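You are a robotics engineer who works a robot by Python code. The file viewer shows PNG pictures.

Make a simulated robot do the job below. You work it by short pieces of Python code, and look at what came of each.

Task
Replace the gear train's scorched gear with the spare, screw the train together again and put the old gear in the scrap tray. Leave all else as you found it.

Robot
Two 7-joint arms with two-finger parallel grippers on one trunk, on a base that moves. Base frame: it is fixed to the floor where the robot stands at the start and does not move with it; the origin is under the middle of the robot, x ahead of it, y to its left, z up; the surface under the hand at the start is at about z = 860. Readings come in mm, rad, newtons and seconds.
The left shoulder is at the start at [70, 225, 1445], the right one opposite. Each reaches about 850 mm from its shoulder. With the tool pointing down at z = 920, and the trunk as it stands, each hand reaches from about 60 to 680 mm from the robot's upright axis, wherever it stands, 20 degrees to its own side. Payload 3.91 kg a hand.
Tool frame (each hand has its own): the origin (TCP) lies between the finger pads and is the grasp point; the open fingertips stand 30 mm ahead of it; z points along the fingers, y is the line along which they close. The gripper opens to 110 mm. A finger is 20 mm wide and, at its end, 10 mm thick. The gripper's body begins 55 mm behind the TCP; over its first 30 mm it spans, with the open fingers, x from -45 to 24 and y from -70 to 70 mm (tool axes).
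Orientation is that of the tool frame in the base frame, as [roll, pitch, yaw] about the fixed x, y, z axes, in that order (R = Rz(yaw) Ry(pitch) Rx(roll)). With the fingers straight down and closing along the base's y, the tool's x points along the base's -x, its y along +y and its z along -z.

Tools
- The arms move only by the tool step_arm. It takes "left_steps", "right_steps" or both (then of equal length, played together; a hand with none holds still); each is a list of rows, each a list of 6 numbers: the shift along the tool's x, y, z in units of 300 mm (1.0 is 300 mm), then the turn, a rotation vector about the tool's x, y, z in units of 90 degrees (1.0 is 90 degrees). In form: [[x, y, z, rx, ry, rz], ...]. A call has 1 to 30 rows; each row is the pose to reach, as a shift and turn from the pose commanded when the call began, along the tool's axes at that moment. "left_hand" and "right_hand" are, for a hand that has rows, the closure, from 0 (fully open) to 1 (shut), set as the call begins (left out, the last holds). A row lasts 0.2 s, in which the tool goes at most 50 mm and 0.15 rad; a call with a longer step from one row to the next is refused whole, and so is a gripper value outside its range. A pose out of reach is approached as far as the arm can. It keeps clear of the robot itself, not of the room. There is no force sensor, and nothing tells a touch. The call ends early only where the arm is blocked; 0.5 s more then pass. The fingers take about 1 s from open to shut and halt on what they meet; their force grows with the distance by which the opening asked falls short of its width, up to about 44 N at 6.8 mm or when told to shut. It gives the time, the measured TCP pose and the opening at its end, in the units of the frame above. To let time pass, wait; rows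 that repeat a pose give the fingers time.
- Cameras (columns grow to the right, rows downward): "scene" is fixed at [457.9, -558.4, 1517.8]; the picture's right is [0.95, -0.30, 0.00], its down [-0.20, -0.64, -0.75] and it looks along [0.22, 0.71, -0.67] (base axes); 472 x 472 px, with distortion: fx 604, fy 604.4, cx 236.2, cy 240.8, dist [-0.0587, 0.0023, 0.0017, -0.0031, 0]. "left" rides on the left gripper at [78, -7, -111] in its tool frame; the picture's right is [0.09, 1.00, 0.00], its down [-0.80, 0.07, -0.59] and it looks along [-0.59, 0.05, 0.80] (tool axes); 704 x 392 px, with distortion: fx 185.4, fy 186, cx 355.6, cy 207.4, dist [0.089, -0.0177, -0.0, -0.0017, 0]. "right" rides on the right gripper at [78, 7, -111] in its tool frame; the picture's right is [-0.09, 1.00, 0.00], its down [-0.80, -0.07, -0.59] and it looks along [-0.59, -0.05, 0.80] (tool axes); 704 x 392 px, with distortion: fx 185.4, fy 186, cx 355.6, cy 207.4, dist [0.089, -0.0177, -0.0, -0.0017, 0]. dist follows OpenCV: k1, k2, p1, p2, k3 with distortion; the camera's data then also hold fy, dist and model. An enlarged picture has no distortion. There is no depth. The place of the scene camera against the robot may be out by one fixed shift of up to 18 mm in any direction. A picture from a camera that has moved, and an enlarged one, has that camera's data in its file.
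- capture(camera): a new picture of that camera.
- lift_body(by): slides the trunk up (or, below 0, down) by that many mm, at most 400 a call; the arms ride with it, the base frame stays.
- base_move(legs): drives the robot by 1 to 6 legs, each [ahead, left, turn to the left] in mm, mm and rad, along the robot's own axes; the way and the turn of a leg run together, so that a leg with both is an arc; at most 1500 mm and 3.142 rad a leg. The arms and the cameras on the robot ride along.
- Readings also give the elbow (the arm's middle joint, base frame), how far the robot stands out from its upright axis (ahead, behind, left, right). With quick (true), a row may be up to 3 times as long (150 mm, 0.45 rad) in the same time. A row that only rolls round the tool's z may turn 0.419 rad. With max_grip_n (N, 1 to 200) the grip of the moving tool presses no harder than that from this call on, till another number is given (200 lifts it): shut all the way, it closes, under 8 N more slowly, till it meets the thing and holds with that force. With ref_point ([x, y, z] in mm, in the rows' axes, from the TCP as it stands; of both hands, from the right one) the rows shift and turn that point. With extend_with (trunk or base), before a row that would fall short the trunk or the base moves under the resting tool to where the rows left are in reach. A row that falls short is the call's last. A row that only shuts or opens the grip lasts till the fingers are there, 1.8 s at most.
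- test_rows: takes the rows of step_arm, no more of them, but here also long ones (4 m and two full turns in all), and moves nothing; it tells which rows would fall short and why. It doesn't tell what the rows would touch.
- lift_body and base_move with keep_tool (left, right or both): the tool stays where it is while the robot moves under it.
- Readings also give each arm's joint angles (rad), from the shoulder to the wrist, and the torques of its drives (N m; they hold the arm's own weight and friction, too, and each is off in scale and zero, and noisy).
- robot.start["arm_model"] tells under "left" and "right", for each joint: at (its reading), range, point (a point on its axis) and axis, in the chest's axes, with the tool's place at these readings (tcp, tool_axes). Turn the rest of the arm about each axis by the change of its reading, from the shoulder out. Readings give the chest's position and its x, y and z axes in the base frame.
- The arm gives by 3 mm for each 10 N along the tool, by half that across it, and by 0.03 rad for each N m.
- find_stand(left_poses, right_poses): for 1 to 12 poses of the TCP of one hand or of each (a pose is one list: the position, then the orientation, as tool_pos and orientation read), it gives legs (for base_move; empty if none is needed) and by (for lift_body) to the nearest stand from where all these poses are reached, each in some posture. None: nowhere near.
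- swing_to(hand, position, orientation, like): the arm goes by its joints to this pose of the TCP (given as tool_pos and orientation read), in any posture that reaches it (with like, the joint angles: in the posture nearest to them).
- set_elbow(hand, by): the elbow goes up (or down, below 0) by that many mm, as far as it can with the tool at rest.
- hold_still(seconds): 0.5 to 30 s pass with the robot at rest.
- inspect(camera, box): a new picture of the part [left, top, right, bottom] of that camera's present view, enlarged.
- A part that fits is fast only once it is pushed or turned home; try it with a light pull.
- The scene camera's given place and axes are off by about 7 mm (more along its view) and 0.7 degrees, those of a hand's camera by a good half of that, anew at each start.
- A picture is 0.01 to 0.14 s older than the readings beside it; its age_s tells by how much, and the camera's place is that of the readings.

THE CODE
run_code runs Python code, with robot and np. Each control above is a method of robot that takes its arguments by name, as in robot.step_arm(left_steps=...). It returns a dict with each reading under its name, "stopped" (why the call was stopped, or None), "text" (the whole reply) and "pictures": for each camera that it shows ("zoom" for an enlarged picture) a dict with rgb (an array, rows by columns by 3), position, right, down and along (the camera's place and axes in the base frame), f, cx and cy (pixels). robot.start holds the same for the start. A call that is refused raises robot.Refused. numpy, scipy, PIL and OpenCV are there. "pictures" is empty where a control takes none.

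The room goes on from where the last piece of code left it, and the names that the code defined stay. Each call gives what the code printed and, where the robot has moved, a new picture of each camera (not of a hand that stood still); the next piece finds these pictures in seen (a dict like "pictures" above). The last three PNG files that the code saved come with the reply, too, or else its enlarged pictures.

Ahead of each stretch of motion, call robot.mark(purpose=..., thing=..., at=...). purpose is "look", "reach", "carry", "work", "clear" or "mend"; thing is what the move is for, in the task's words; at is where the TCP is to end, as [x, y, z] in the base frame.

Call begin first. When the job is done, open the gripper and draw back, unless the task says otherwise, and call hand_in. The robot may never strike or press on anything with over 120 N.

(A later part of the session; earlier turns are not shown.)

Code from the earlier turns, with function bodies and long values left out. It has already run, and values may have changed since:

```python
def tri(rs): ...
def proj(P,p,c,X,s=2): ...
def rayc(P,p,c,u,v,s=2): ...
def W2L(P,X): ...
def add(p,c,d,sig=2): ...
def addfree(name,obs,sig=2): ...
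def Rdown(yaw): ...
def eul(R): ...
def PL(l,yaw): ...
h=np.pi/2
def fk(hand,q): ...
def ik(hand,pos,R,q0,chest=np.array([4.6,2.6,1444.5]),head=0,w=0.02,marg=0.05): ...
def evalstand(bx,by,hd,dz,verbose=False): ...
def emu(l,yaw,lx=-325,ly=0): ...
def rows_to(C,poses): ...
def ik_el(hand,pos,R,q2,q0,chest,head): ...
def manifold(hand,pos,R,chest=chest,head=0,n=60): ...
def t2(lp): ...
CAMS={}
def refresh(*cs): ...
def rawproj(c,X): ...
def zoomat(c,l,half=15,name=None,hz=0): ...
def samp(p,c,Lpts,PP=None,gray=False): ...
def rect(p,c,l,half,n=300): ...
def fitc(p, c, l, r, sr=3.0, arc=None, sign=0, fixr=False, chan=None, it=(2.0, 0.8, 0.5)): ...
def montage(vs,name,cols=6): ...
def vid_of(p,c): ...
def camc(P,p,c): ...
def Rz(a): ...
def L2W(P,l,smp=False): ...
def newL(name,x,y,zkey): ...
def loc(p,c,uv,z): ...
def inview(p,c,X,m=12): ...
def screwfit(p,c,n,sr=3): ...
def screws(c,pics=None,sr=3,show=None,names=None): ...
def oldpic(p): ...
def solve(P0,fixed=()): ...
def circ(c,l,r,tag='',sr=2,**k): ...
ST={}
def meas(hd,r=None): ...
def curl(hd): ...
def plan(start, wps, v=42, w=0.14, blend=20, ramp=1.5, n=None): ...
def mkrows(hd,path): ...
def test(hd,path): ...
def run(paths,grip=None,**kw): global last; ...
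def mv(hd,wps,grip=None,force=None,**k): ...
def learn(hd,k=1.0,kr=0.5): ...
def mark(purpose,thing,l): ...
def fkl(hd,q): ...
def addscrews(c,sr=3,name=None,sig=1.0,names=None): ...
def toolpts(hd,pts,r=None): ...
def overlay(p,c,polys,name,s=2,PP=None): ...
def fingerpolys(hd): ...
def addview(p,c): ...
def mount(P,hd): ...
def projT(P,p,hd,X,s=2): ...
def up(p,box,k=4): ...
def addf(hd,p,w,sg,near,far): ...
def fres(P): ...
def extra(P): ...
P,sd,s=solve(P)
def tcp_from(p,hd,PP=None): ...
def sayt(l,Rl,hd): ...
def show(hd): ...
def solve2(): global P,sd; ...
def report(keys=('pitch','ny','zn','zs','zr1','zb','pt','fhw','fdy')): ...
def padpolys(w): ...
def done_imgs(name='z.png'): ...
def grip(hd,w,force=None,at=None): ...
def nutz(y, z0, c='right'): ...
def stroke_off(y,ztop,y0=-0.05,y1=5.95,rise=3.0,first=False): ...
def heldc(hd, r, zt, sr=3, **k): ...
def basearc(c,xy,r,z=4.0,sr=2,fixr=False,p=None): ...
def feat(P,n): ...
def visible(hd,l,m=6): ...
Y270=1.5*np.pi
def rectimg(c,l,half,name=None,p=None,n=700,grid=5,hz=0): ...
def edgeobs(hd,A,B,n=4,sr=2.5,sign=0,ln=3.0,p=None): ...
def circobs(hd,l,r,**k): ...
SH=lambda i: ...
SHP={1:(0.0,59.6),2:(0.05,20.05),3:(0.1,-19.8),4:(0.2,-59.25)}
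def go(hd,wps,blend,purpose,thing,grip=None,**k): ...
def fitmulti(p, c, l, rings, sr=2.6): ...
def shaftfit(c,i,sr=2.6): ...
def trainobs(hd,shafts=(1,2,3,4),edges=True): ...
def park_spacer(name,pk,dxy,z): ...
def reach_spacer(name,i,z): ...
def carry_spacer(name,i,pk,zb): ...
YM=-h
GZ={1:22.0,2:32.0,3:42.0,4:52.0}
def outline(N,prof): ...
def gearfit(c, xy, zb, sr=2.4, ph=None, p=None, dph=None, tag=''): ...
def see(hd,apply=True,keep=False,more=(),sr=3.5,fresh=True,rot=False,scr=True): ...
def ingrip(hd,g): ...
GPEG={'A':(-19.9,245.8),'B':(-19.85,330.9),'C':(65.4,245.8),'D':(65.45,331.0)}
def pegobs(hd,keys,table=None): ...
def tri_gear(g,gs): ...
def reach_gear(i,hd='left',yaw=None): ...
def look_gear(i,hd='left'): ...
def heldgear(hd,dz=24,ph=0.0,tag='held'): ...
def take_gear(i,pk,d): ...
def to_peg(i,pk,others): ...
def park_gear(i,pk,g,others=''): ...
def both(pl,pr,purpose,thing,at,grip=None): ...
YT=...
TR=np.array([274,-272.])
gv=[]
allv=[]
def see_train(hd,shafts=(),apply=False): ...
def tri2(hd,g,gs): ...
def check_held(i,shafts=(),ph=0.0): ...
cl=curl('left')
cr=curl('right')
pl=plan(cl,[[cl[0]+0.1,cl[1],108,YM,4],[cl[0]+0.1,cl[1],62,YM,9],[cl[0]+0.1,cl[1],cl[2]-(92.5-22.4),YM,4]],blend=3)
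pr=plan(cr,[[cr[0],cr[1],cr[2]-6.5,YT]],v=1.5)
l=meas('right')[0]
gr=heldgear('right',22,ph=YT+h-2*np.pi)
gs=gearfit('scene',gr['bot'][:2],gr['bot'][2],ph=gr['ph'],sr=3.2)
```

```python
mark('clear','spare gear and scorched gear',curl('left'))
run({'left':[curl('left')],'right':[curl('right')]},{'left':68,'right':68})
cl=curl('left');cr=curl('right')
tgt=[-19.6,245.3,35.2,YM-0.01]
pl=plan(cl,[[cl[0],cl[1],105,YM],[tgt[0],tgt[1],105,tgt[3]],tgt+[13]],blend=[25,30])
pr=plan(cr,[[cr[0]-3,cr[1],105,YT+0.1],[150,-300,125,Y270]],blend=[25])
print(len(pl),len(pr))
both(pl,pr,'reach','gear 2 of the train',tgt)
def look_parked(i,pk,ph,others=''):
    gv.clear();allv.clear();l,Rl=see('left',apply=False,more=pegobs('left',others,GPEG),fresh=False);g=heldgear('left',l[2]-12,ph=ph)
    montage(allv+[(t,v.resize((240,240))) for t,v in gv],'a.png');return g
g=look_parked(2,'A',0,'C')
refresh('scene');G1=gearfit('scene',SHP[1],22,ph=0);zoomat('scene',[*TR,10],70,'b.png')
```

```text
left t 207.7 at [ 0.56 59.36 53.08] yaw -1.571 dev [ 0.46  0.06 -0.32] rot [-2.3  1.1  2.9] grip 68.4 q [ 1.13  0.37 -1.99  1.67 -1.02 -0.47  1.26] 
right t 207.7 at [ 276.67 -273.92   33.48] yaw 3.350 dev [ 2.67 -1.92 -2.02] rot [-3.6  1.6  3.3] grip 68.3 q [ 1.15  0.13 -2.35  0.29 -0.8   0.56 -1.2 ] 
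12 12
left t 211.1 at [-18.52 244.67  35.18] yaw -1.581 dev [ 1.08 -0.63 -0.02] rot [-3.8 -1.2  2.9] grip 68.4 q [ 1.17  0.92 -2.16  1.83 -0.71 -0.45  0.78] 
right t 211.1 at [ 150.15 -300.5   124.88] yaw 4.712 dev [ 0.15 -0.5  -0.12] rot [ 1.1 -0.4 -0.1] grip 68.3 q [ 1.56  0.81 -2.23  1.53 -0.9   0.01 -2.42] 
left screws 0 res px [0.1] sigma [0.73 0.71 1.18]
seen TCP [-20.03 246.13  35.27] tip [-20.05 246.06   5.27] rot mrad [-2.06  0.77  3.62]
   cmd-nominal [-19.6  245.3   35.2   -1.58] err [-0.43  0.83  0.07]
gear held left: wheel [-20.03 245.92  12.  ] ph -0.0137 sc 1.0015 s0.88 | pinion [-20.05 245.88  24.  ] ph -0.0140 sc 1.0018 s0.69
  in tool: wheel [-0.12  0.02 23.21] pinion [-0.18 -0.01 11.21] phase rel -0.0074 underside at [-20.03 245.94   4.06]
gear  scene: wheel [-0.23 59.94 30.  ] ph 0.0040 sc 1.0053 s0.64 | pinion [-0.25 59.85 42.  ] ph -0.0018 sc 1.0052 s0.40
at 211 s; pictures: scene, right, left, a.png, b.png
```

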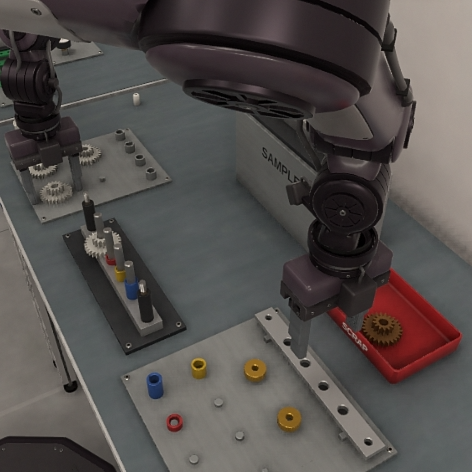

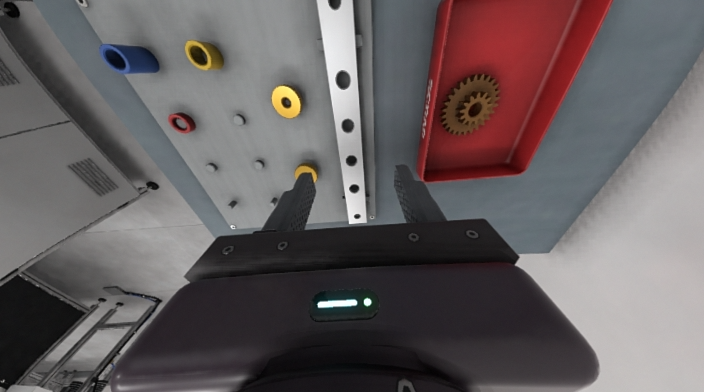

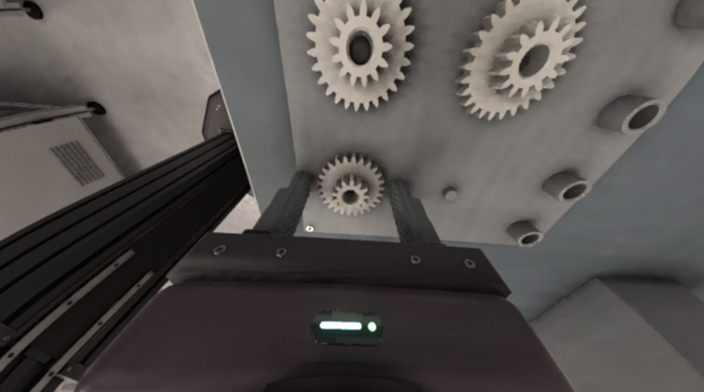

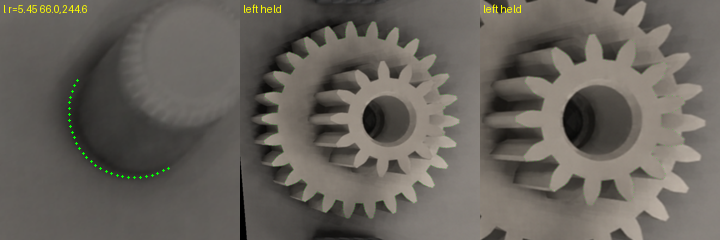

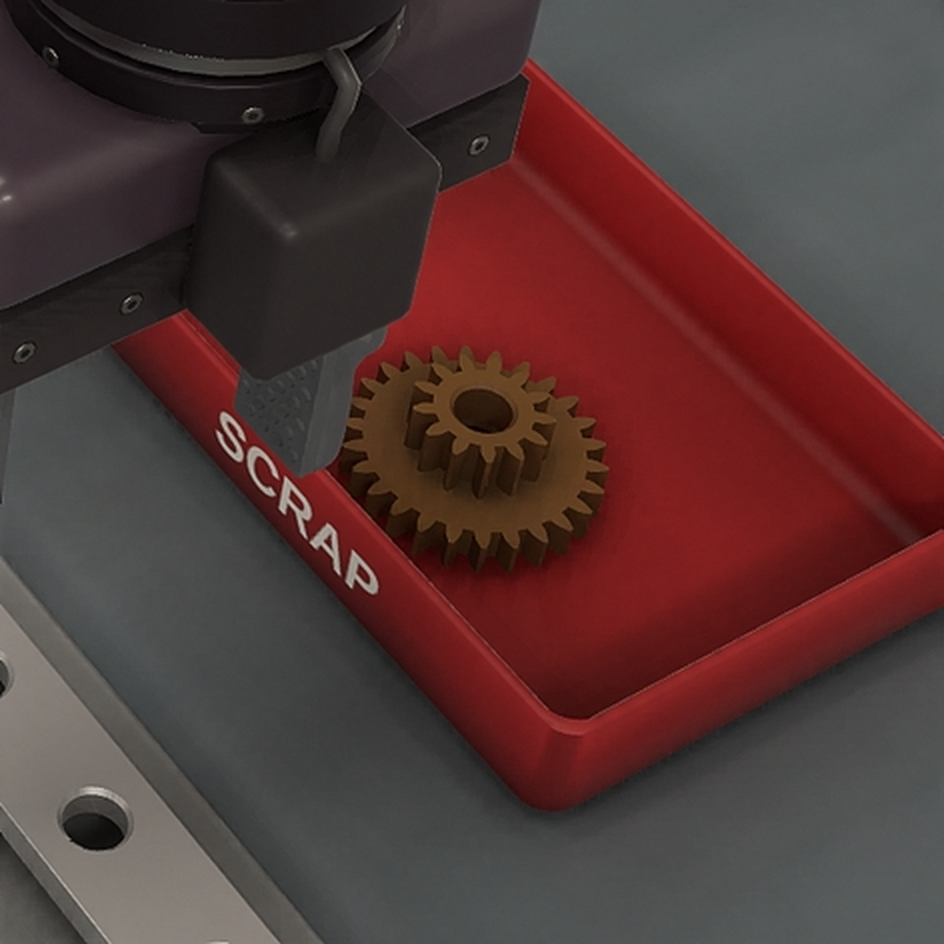

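```python
def fetch_gear(i,g,d=(0,0,0),yawc=0.0):
    mark('carry','gear %d of the train'%i,[*SHP[i],GZ[i]+31]);c=curl('left')+np.r_[d,0]
    grip('left',0,at=c)
    tx=SHP[i][0]+0.1;ty=SHP[i][1]-g['t'][0]+0.0;yw=YM-g['rel']-0.002+yawc
    go('left',[[c[0],c[1],50,c[3],5],[c[0],c[1]-3,120,c[3]],[c[0]*0.5,min(c[1]-60,190),148,yw],[tx,ty,148,yw],[tx,ty,123.5,yw,10]],[4,25,30,14],'carry','gear %d of the train'%i)
    g=check_held(i,[k for k in (i-2,i-1) if k>=1])
    gp=gearfit('left',SHP[i-1],GZ[i-1],ph=0,tag='below')
    return g,gp
g,gp=fetch_gear(2,g)
zoomat('left',[0,40,50],45,'b.png')
```

```text
left t 212.4 at [-18.71 244.3   35.08] yaw -1.581 dev [ 0.89 -1.   -0.12] rot [-1.9 -0.8  2.9] grip 54.5 q [ 1.17  0.92 -2.16  1.83 -0.71 -0.45  0.78] 
left t 216.0 at [  0.92  19.51 122.08] yaw -1.565 dev [ 0.77 -0.66 -1.42] rot [ 0.7  5.9 -1.5] grip 54.5 q [ 1.26  0.28 -1.92  1.78 -1.2  -0.38  1.49] 
left screws 2 res px [1.1 0.3 2.2 0.7 0.2 0.1 0.7 0.5 0.1 0.3 1.3] sigma [0.17 0.33 0.39]
seen TCP [  0.72  21.39 123.48] tip [ 0.55 21.27 93.48] rot mrad [-3.86  5.49 -2.19]
   cmd-nominal [  0.15  20.17 123.5   -1.57] err [ 0.57  1.21 -0.02]
gear held left: wheel [  0.49  20.95 100.28] ph -0.0033 sc 1.0014 s0.80 | pinion [  0.55  20.94 112.28] ph -0.0023 sc 1.0016 s0.69
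  in tool: wheel [-0.32 -0.1  23.15] pinion [-0.37 -0.1  11.15] phase rel -0.0065 underside at [ 0.44 20.94 92.33]
gear  scene: wheel [  0.56  20.73 100.33] ph -0.0065 sc 1.0023 s0.56 | pinion [  0.63  20.74 112.33] ph -0.0065 sc 1.0052 s0.67
  two cameras W [  0.54  20.88 100.2 ] [0.1, 0.1]
  two cameras Q [  0.61  20.88 112.21] [0.1, 0.1]
  shaft (0.05, 20.05)
gear below left: wheel [-0.26 59.67 30.  ] ph 0.0032 sc 1.0045 s0.96 | pinion [-0.26 59.72 42.  ] ph 0.0049 sc 1.0059 s0.63
at 216 s; pictures: scene, left, a.png, b.png
```

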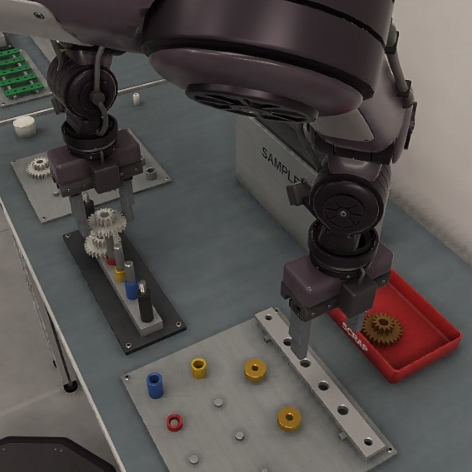

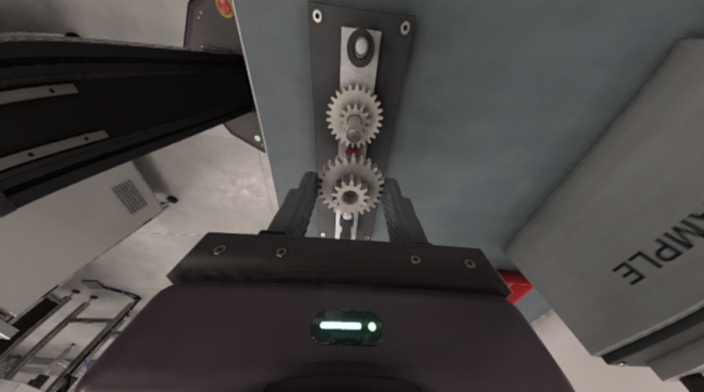

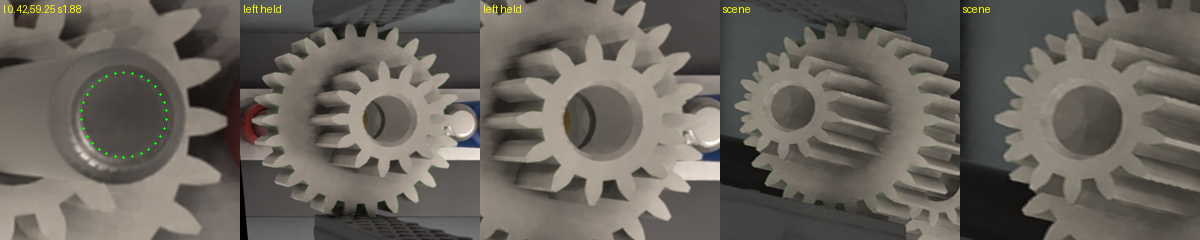

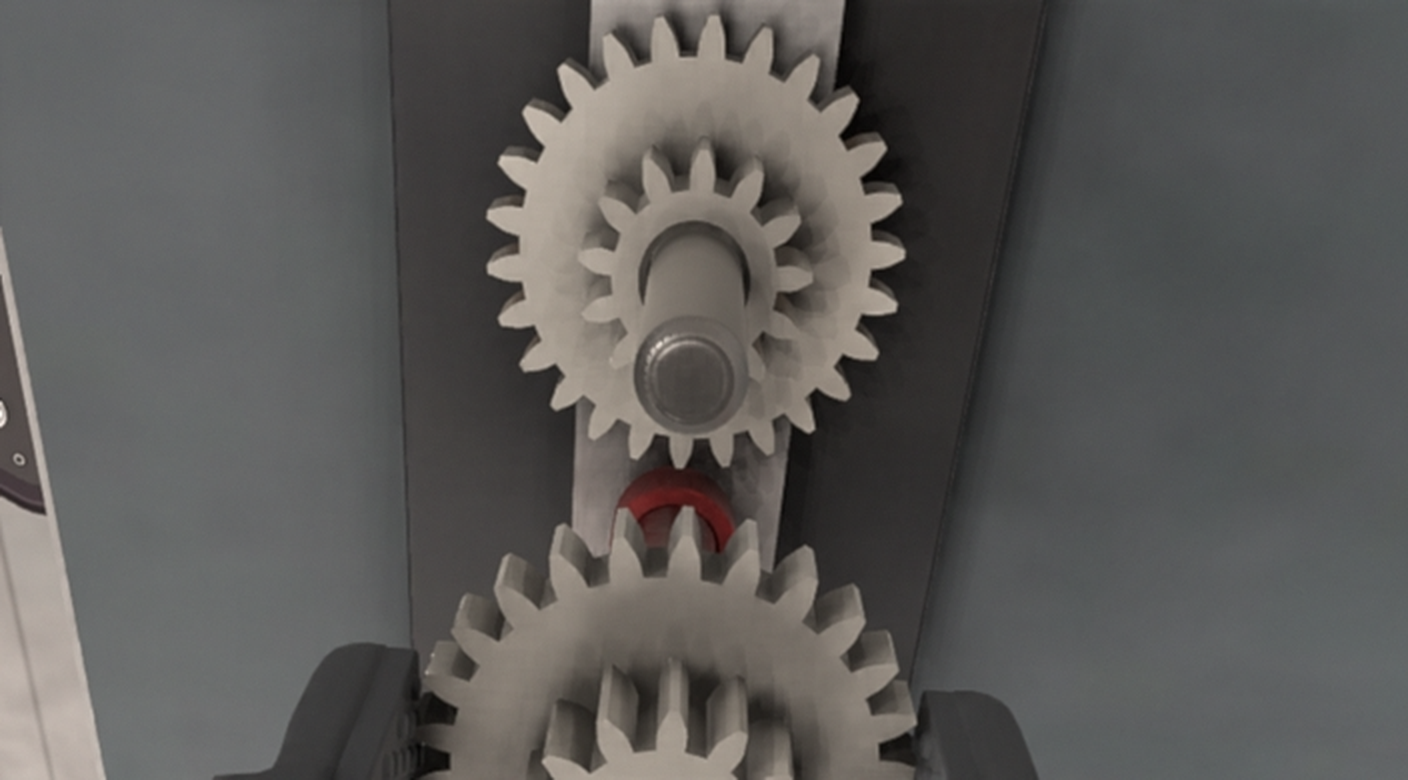

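```python
def mesh_err(g,gp):
    x2=g['tri'][0][0] if 'tri' in g else g['bot'][0]
    e=(g['bot'][0]-26*g['ph'])-(gp['Q'][0]+13*gp['ph']);print('mesh error mm %.2f, centre distance %.2f'%(e,gp['Q'][1]-g['bot'][1]));return e
def down_to_mesh(i,g,gp,k=0.85):
    c=curl('left');b=g['tri'][0]-[0,0,8];d=(np.array([0.05,SH(i)])-b[:2])*k
    ph_want=(0.0-(gp['Q'][0]+13*gp['ph']))/26;dy=ph_want-g['ph'];print('d',d,'dyaw',dy)
    x,y,yw=c[0]+d[0],c[1]+d[1],c[3]+dy
    mark('carry','gear %d of the train'%i,[*SHP[i],GZ[i]+31])
    mv('left',[[x,y,c[2]-4,yw,3],[x,y,108,yw,4],[x,y,c[2]-(b[2]-GZ[i]-11.6),yw,8]],blend=2)
    g=check_held(i,[k for k in (i-2,i-1) if k>=1]);gp=gearfit('left',SHP[i-1],GZ[i-1],ph=0,tag='below');mesh_err(g,gp)
    zoomat('left',[0,SH(i)+24,GZ[i]+12],22,'b.png');return g,gp
g,gp=down_to_mesh(2,g,gp)
```

```text
d [-0.42 -0.89] dyaw 0.011821926081756046
left t 218.3 at [ 0.06 19.29 73.68] yaw -1.554 dev [ 0.33  0.01 -1.22] rot [-2.8  3.   1.7] grip 54.5 q [ 1.18  0.25 -1.99  1.66 -1.08 -0.42  1.41] 
left screws 1 res px [0.4 0.8 0.5 0.4 0.3 0.1 0.5 0.5 1.4] sigma [0.09 0.12 0.3 ]
seen TCP [-0.24 19.8  74.94] tip [-0.28 19.59 44.94] rot mrad [-6.95  1.27  2.83]
   cmd-nominal [-0.27 19.29 74.9  -1.55] err [0.03 0.51 0.04]
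gear held left: wheel [-0.4  19.28 51.74] ph 0.0123 sc 1.0033 s0.69 | pinion [-0.37 19.31 63.74] ph 0.0120 sc 1.0046 s0.66
  in tool: wheel [-0.17 -0.14 22.9 ] pinion [-0.2  -0.13 10.9 ] phase rel -0.0077 underside at [-0.42 19.41 44.04]
gear  scene: wheel [-0.44 18.92 52.04] ph 0.0128 sc 1.0009 s0.49 | pinion [-0.48 18.93 64.04] ph 0.0139 sc 1.0043 s0.42
  two cameras W [-0.37 19.27 51.72] [0.0, 0.0]
  two cameras Q [-0.38 19.3  63.72] [0.0, 0.0]
  shaft (0.05, 20.05)
gear below left: wheel [-0.21 59.69 30.  ] ph 0.0030 sc 1.0059 s0.77 | pinion [-0.27 59.74 42.  ] ph 0.0020 sc 1.0077 s0.66
mesh error mm -0.51, centre distance 40.33
at 218 s; pictures: scene, left, a.png, b.png
```

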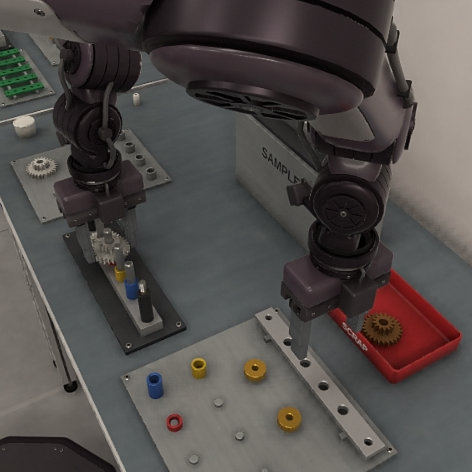

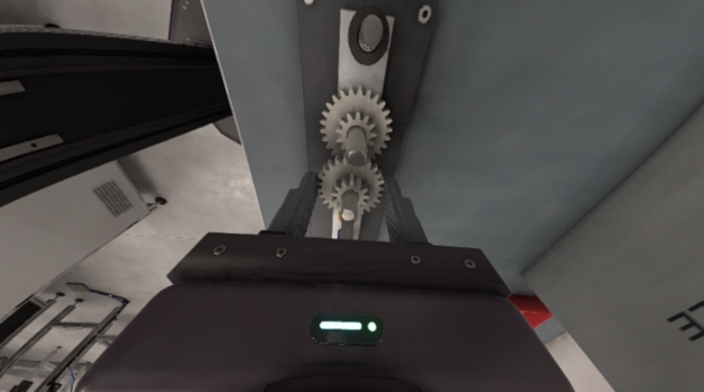

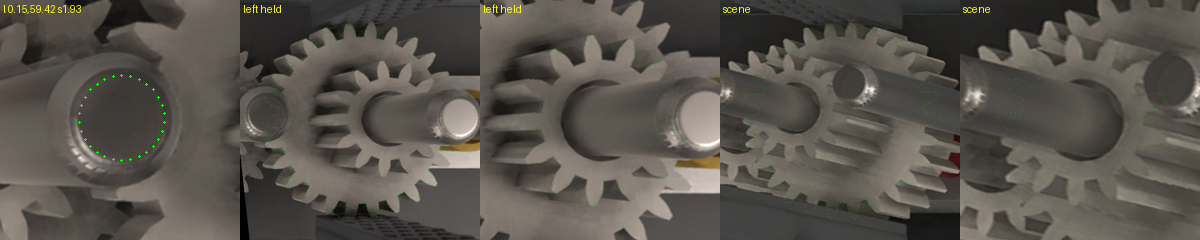

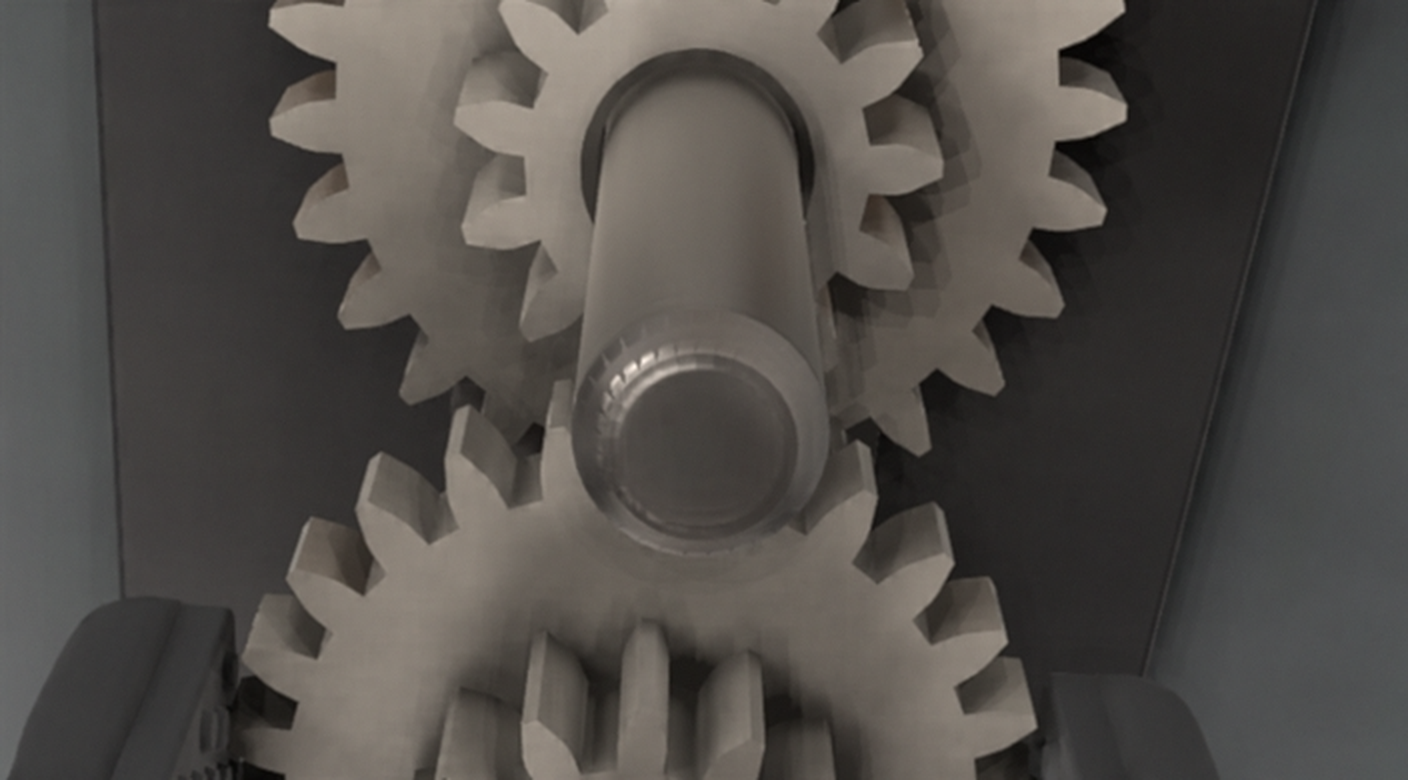

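```python
def seat(i,g,gp):
    c=curl('left');b=g['tri'][0]-[0,0,8];d=(np.array([0.05,SH(i)])-b[:2])*0.6
    e=(b[0]+d[0]*0.7-26*g['ph'])-(gp['Q'][0]+13*gp['ph']);dy=e/26;print('d',d,'dyaw',dy)
    x,y,yw=c[0]+d[0],c[1]+d[1],c[3]+dy
    mv('left',[[x,y,c[2]-0.7,yw,0.8],[x,y,c[2]-(b[2]-GZ[i]-0.2),yw,2.5]],blend=0.3,ramp=1)
    g=check_held(i,[k for k in (i-2,i-1) if k>=1]);gp=gearfit('left',SHP[i-1],GZ[i-1],ph=0,tag='below');mesh_err(g,gp)
    zoomat('scene',[0,SH(i)+10,GZ[i]+10],35,'b.png');return g,gp
g,gp=seat(2,g,gp)
```

```text
d [0.25 0.35] dyaw -0.01113701226960333
left t 220.0 at [ 1.14 19.56 62.28] yaw -1.565 dev [ 1.16 -0.07 -1.09] rot [-1.1  0.3  4.8] grip 54.5 q [ 1.16  0.24 -2.    1.62 -1.05 -0.43  1.37] 
left screws 1 res px [0.4 0.7 0.3 0.9 0.1 0.5 0.8 1.  1.2] sigma [0.08 0.1  0.28]
seen TCP [-0.57 20.45 63.61] tip [-0.61 20.25 33.61] rot mrad [-6.6   1.36  5.29]
   cmd-nominal [-0.01 19.63 63.38 -1.56] err [-0.55  0.82  0.23]
gear held left: wheel [-0.71 19.95 40.41] ph 0.0043 sc 1.0038 s0.67 | pinion [-0.69 19.98 52.41] ph 0.0038 sc 1.0036 s0.59
  in tool: wheel [-0.13 -0.12 22.83] pinion [-0.15 -0.12 10.83] phase rel -0.0070 underside at [-0.73 20.12 32.79]
gear  scene: wheel [-0.82 19.5  40.79] ph 0.0045 sc 1.0032 s0.53 | pinion [-0.86 19.55 52.79] ph 0.0076 sc 1.0017 s0.33
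  two cameras W [-0.71 19.93 40.39] [0.0, 0.0]
  two cameras Q [-0.72 19.98 52.4 ] [0.0, 0.0]
  shaft (0.05, 20.05)
gear below left: wheel [-0.22 59.67 30.  ] ph 0.0029 sc 1.0073 s0.74 | pinion [-0.24 59.7  42.  ] ph 0.0035 sc 1.0101 s0.67
mesh error mm -0.64, centre distance 39.58
at 220 s; pictures: scene, left, a.png, b.png
```

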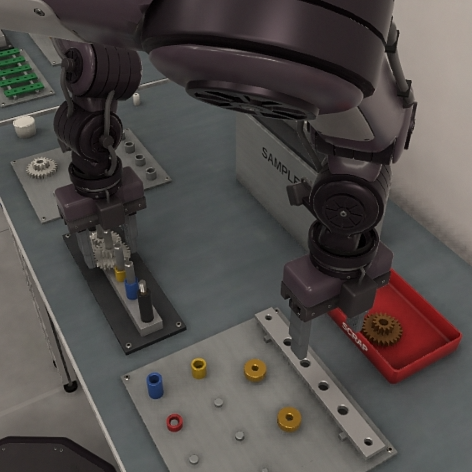

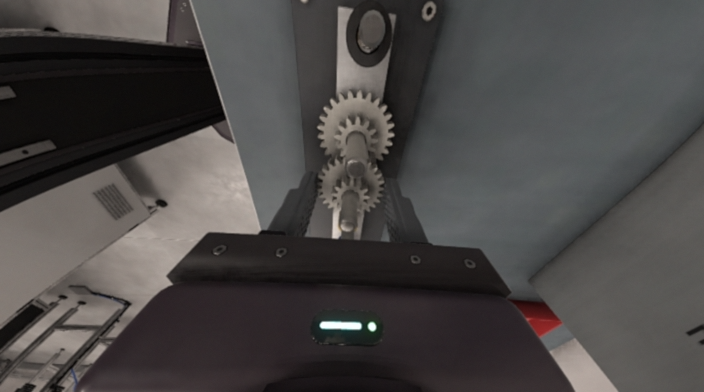

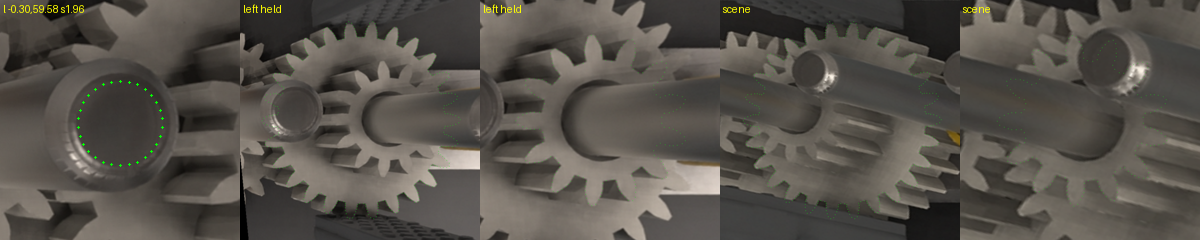

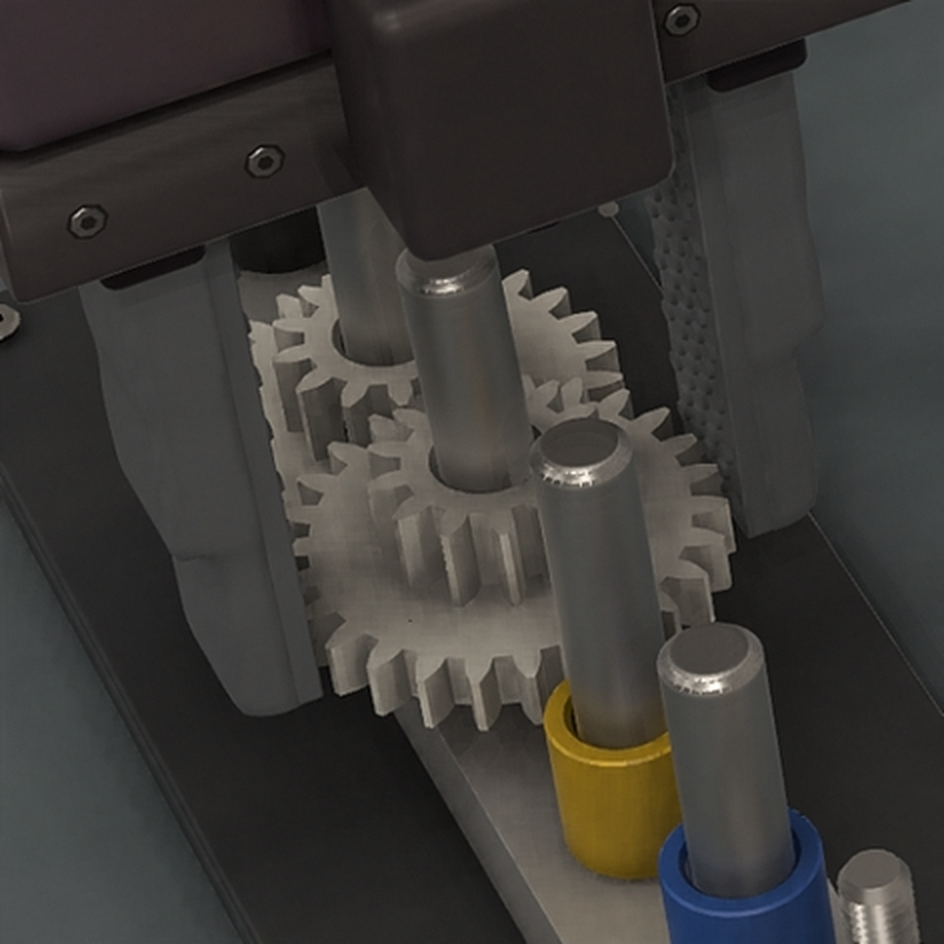

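```python
def to_parked(i,tgt,others=''):
    mark('clear','gear %d of the train'%(i-1),curl('left'));grip('left',68);c=curl('left')
    go('left',[[c[0],c[1],130,YM],[tgt[0]*0.6,200,125,YM],[tgt[0],tgt[1],100,tgt[3]],list(tgt)+[13]],[25,40,28],'reach','gear %d of the train'%i)
    g=look_parked(i,None,0,others)
    refresh('scene');gearfit('scene',SHP[i-1],GZ[i-1],ph=0);allv.clear()
    for k in (1,2,3,4): print('shaft',k,circ('scene',[*SHP[k],P['zs']],4.37)[1:])
    zoomat('scene',[0,20,55],55,'b.png');return g
g=to_parked(3,[-19.7,330.6,35.0,YM])
```

```text
left t 221.0 at [ 1.13 19.97 62.18] yaw -1.565 dev [ 1.15  0.34 -1.19] rot [-1.6  2.3 -2.2] grip 68.4 q [ 1.16  0.24 -2.    1.62 -1.05 -0.42  1.36] 
left t 224.3 at [-17.53 331.98  34.78] yaw -1.571 dev [ 2.17  1.38 -0.22] rot [-1.1  0.4  3.9] grip 68.4 q [ 1.19  1.13 -2.19  1.79 -0.64 -0.34  0.55] 
left screws 2 res px [0. 0.] sigma [0.2  0.13 0.47]
seen TCP [-19.62 332.38  35.01] tip [-19.67 332.36   5.01] rot mrad [-0.75  1.88  6.03]
   cmd-nominal [-19.7  330.6   35.    -1.57] err [0.08 1.78 0.01]
gear held left: wheel [-20.51 331.15  12.  ] ph 0.0050 sc 0.9985 s0.86 | pinion [-20.54 331.13  24.  ] ph 0.0038 sc 0.9987 s0.66
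  in tool: wheel [-1.42 -0.85 23.35] pinion [-1.46 -0.91 11.35] phase rel -0.0011 underside at [-20.52 330.94   3.66]
gear  scene: wheel [-0.03 20.34 40.  ] ph -0.0019 sc 1.0046 s0.70 | pinion [-0.07 20.34 52.  ] ph -0.0025 sc 1.0040 s0.47
shaft 1 (array([-0.04, 59.63, 85.49]), np.float64(4.411252824738663))
shaft 2 (array([ 0.21, 20.12, 85.49]), np.float64(4.377918746396567))
shaft 3 (array([  0.24, -19.81,  85.49]), np.float64(4.323796945429071))
shaft 4 (array([  0.19, -59.3 ,  85.49]), np.float64(4.346482401510382))
at 224 s; pictures: scene, left, a.png, b.png
```

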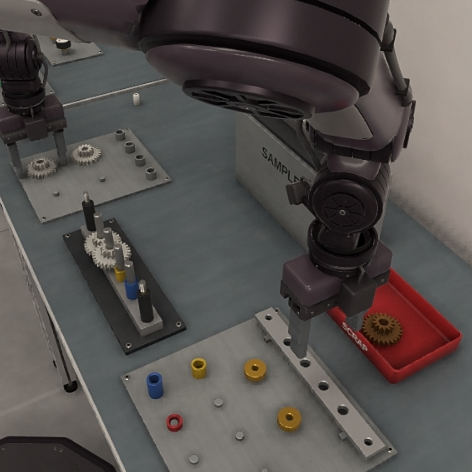

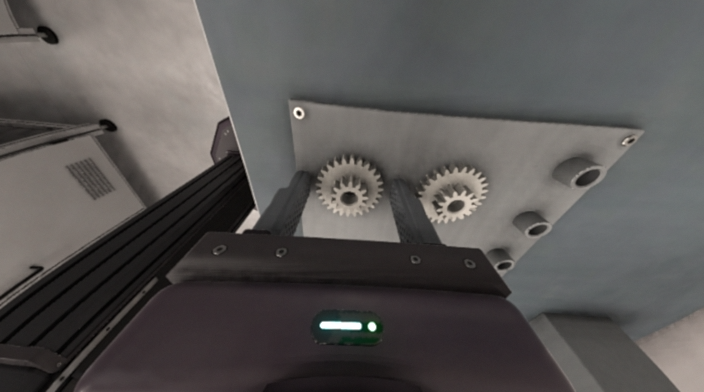

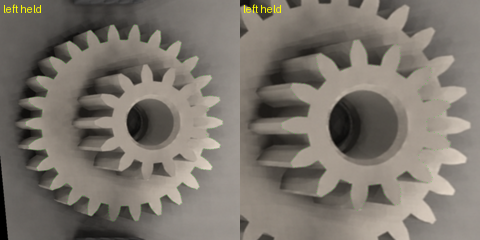

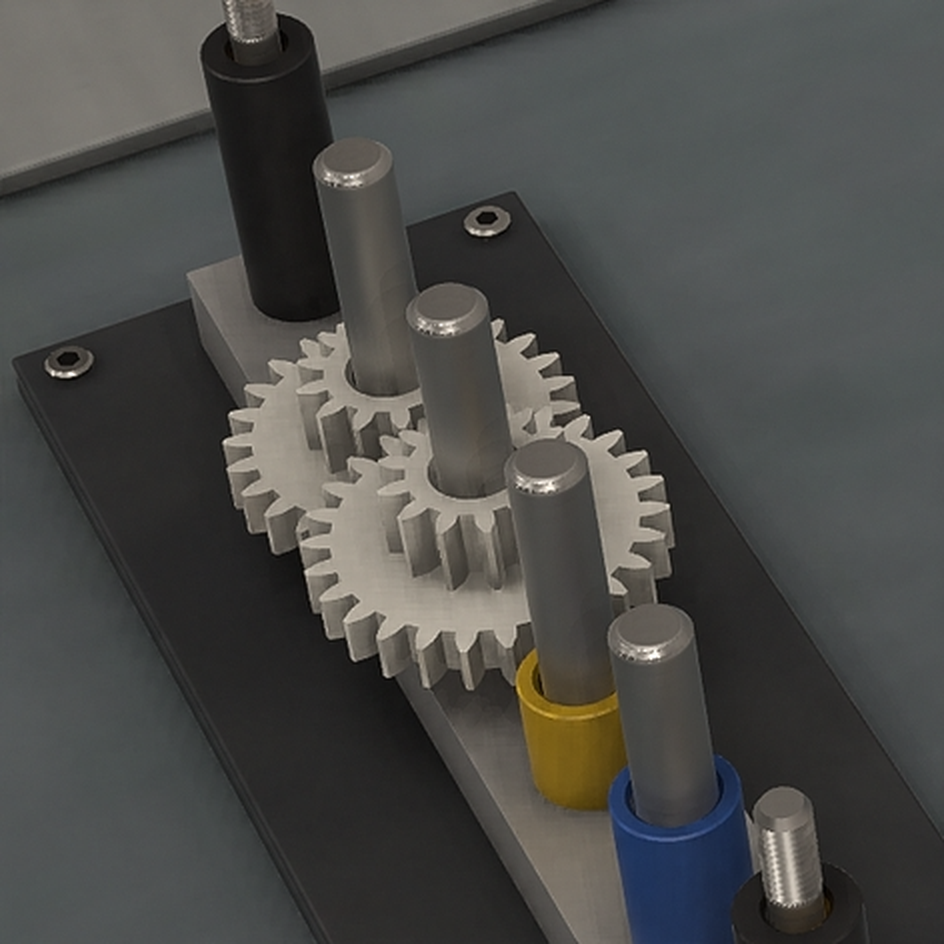

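```python
SHP.update({1:(-0.03,59.6),2:(0.2,20.1),3:(0.22,-19.8),4:(0.18,-59.3)})
g['t']=np.array([0.1,0,23.2])
g,gp=fetch_gear(3,g,d=(-0.7,-1.1,0))
```

```text
left t 225.5 at [-18.62 329.87  34.08] yaw -1.571 dev [ 1.78  0.37 -0.92] rot [-2.   4.3 -1.1] grip 54.2 q [ 1.19  1.13 -2.19  1.79 -0.64 -0.34  0.55] 
left t 229.2 at [  1.73 -19.73 122.98] yaw -1.572 dev [ 1.41  0.17 -0.52] rot [-0.5  6.7 -0.2] grip 54.2 q [ 1.27  0.14 -1.94  1.68 -1.2  -0.34  1.54] 
left screws 2 res px [0.4 0.3 0.9 1.7 0.  0.2 0.3 0.1 0.3 0.  0.1 0.5] sigma [0.13 0.1  0.21]
seen TCP [  0.61 -19.51 123.37] tip [  0.46 -19.55  93.37] rot mrad [-1.14  5.05 -0.4 ]
   cmd-nominal [  0.32 -19.9  123.5   -1.57] err [ 0.29  0.39 -0.13]
gear held left: wheel [  0.36 -19.82 100.17] ph 0.0054 sc 1.0003 s0.79 | pinion [  0.39 -19.81 112.17] ph 0.0057 sc 0.9985 s0.69
  in tool: wheel [-0.34 -0.13 23.29] pinion [-0.34 -0.16 11.29] phase rel 0.0067 underside at [  0.32 -19.89  92.07]
gear  scene: wheel [  0.32 -20.1  100.07] ph 0.0043 sc 1.0019 s0.61 | pinion [  0.33 -20.13 112.07] ph 0.0052 sc 1.0054 s0.71
  two cameras W [  0.36 -19.95  99.94] [0.0, 0.0]
  two cameras Q [  0.39 -19.96 111.93] [0.0, 0.0]
  shaft (0.22, -19.8)
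gear below left: wheel [-0.02 20.1  40.  ] ph -0.0023 sc 1.0045 s0.96 | pinion [-0.02 20.16 52.  ] ph -0.0017 sc 1.0053 s0.55
at 229 s; pictures: scene, left, a.png
```

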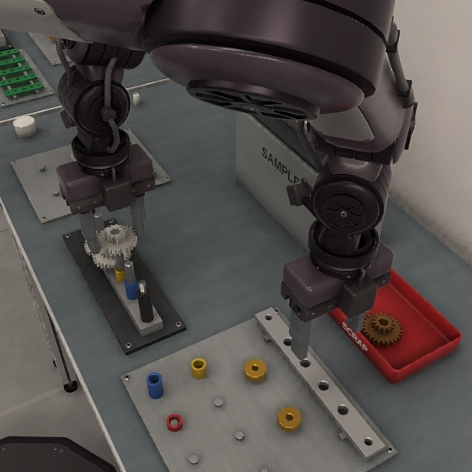

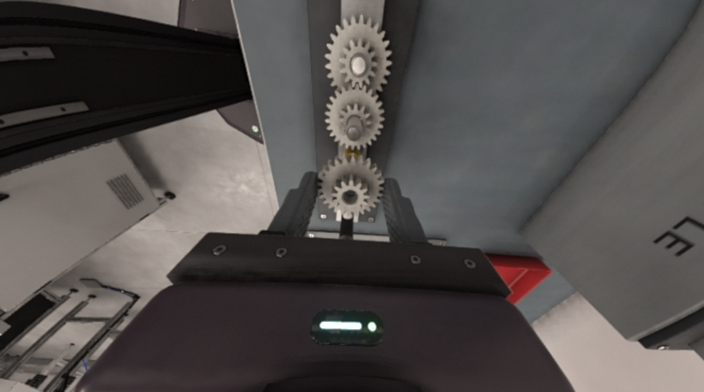

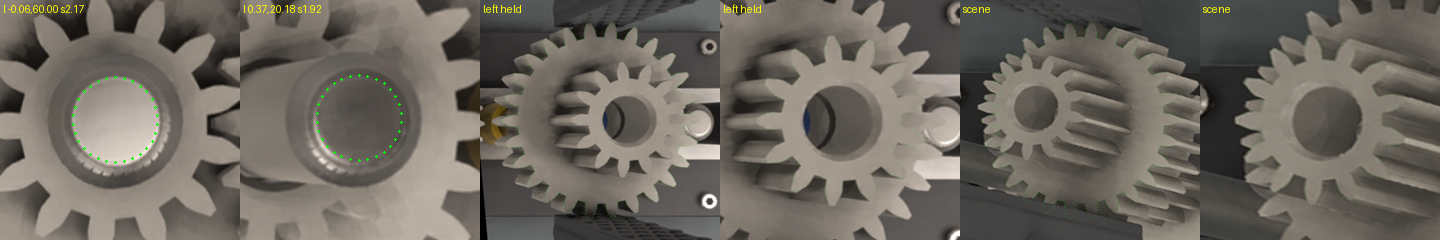

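```python
g,gp=down_to_mesh(3,g,gp,k=0.2)
```

```text
d [-0.06  0.02] dyaw -0.003312697500634118
left t 231.4 at [  1.73 -18.81  84.48] yaw -1.575 dev [ 1.48  1.07 -0.67] rot [-2.4  6.2  3.1] grip 54.2 q [ 1.2   0.12 -1.98  1.58 -1.11 -0.37  1.46] 
left screws 0 res px [3.6 3.3 0.  0.1 0.9 0.3 0.6 0.3 0.6 0.5] sigma [0.17 0.07 0.27]
seen TCP [  0.54 -18.64  85.01] tip [  0.34 -18.64  55.01] rot mrad [0.01 6.36 2.32]
   cmd-nominal [  0.26 -19.88  85.16  -1.58] err [ 0.28  1.24 -0.14]
gear held left: wheel [  0.27 -18.93  61.81] ph 0.0049 sc 1.0000 s0.78 | pinion [  0.32 -18.93  73.81] ph 0.0057 sc 1.0018 s0.65
  in tool: wheel [-0.37 -0.11 23.33] pinion [-0.38 -0.14 11.33] phase rel 0.0068 underside at [  0.22 -19.01  53.68]
gear  scene: wheel [  0.05 -19.37  61.68] ph 0.0051 sc 1.0042 s0.49 | pinion [  0.08 -19.36  73.68] ph 0.0055 sc 1.0066 s0.47
  two cameras W [  0.2  -19.13  61.45] [0.1, 0.1]
  two cameras Q [  0.23 -19.14  73.47] [0.1, 0.1]
  shaft (0.22, -19.8)
gear below left: wheel [ 0.   20.25 40.  ] ph -0.0036 sc 1.0057 s0.77 | pinion [ 0.04 20.27 52.  ] ph -0.0036 sc 1.0081 s0.63
mesh error mm 0.10, centre distance 39.28
at 231 s; pictures: scene, left, a.png, b.png
```

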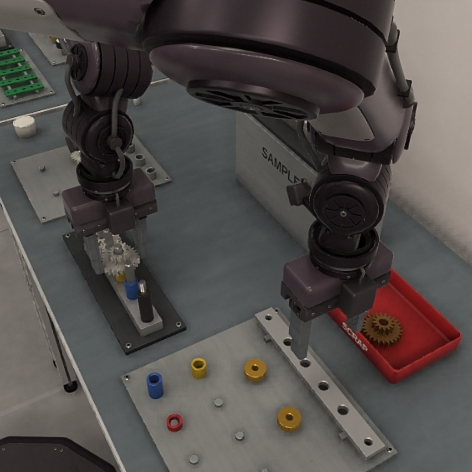

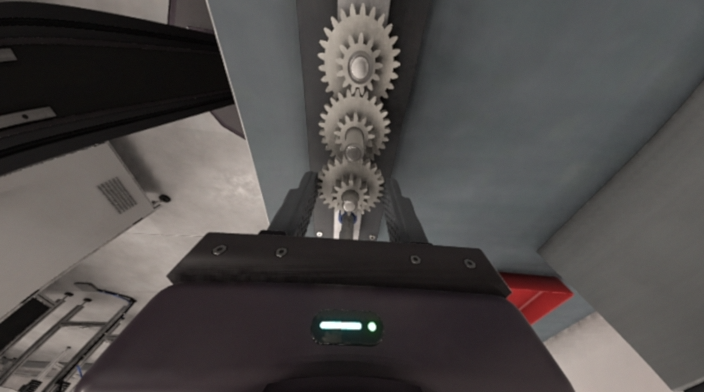

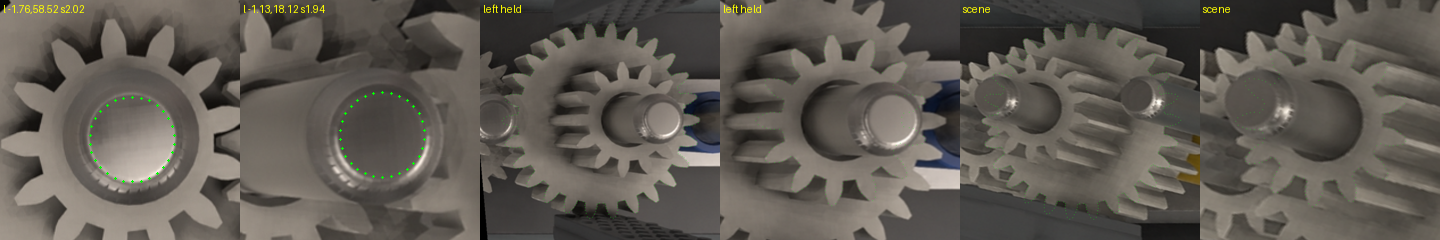

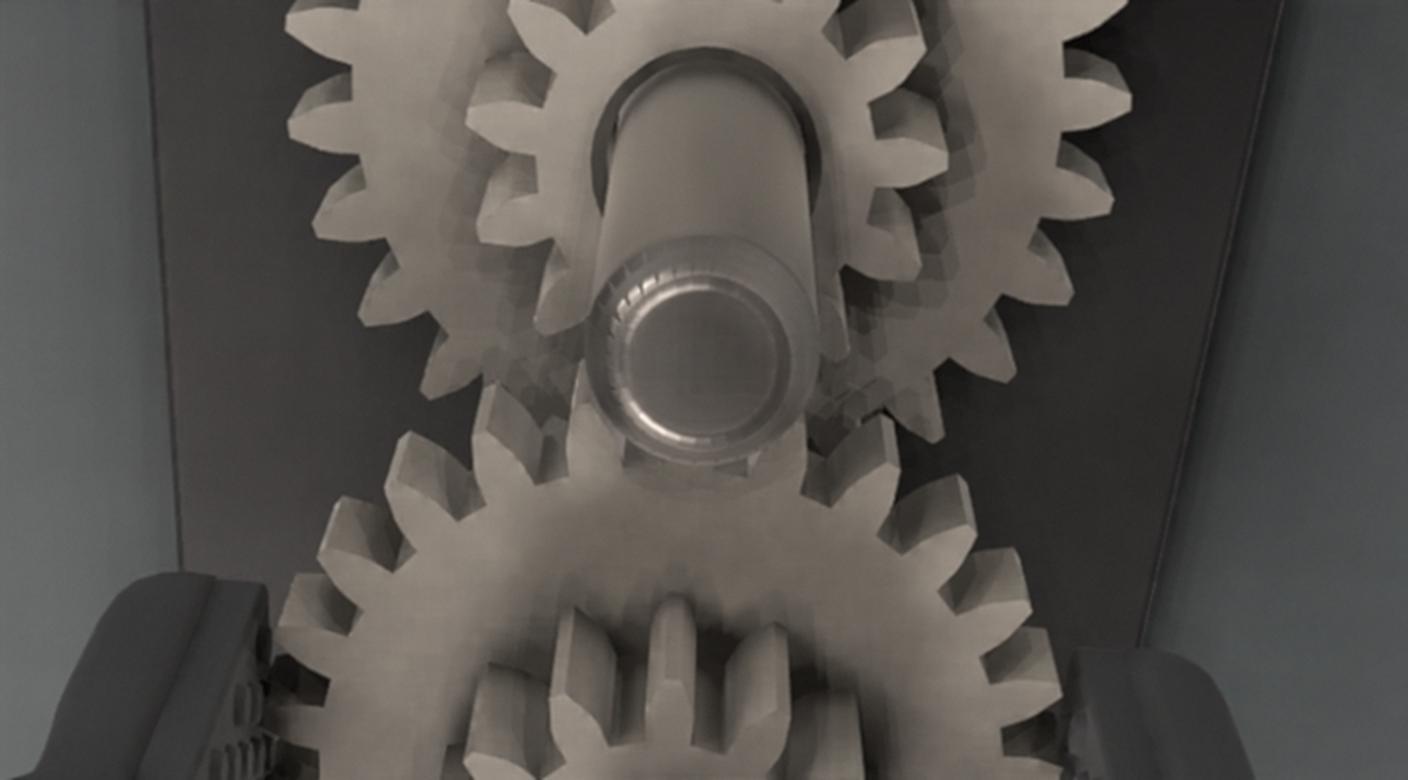

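```python
g,gp=seat(3,g,gp)
```

```text
d [-0.09 -0.43] dyaw 0.0007071371542942969
left t 233.2 at [  1.61 -20.72  73.68] yaw -1.574 dev [ 1.44 -0.42 -0.22] rot [-2.4  6.2  2.4] grip 54.2 q [ 1.2   0.1  -2.01  1.56 -1.09 -0.36  1.45] 
left screws 0 res px [4.1 5.4 0.  0.6 0.5 0.4 1.2 0.6 0.5 0.5] sigma [0.18 0.08 0.26]
seen TCP [  0.61 -19.64  73.98] tip [  0.39 -19.6   43.99] rot mrad [1.28 7.53 1.5 ]
   cmd-nominal [  0.17 -20.31  73.91  -1.57] err [0.44 0.67 0.08]
gear held left: wheel [  0.33 -19.88  50.79] ph 0.0057 sc 0.9992 s0.69 | pinion [  0.38 -19.91  62.79] ph 0.0054 sc 1.0007 s0.65
  in tool: wheel [-0.41 -0.1  23.44] pinion [-0.44 -0.14 11.44] phase rel 0.0077 underside at [  0.27 -20.01  42.55]
gear  scene: wheel [  0.28 -20.2   50.55] ph 0.0046 sc 1.0020 s0.50 | pinion [  0.31 -20.18  62.55] ph 0.0048 sc 1.0051 s0.42
  two cameras W [  0.33 -20.09  50.44] [0.0, 0.0]
  two cameras Q [  0.36 -20.1   62.48] [0.0, 0.0]
  shaft (0.22, -19.8)
gear below left: wheel [ 0.02 20.2  40.  ] ph -0.0027 sc 1.0047 s0.75 | pinion [ 0.09 20.17 52.  ] ph -0.0016 sc 1.0101 s0.65
mesh error mm 0.07, centre distance 40.18
at 233 s; pictures: scene, left, a.png, b.png
```

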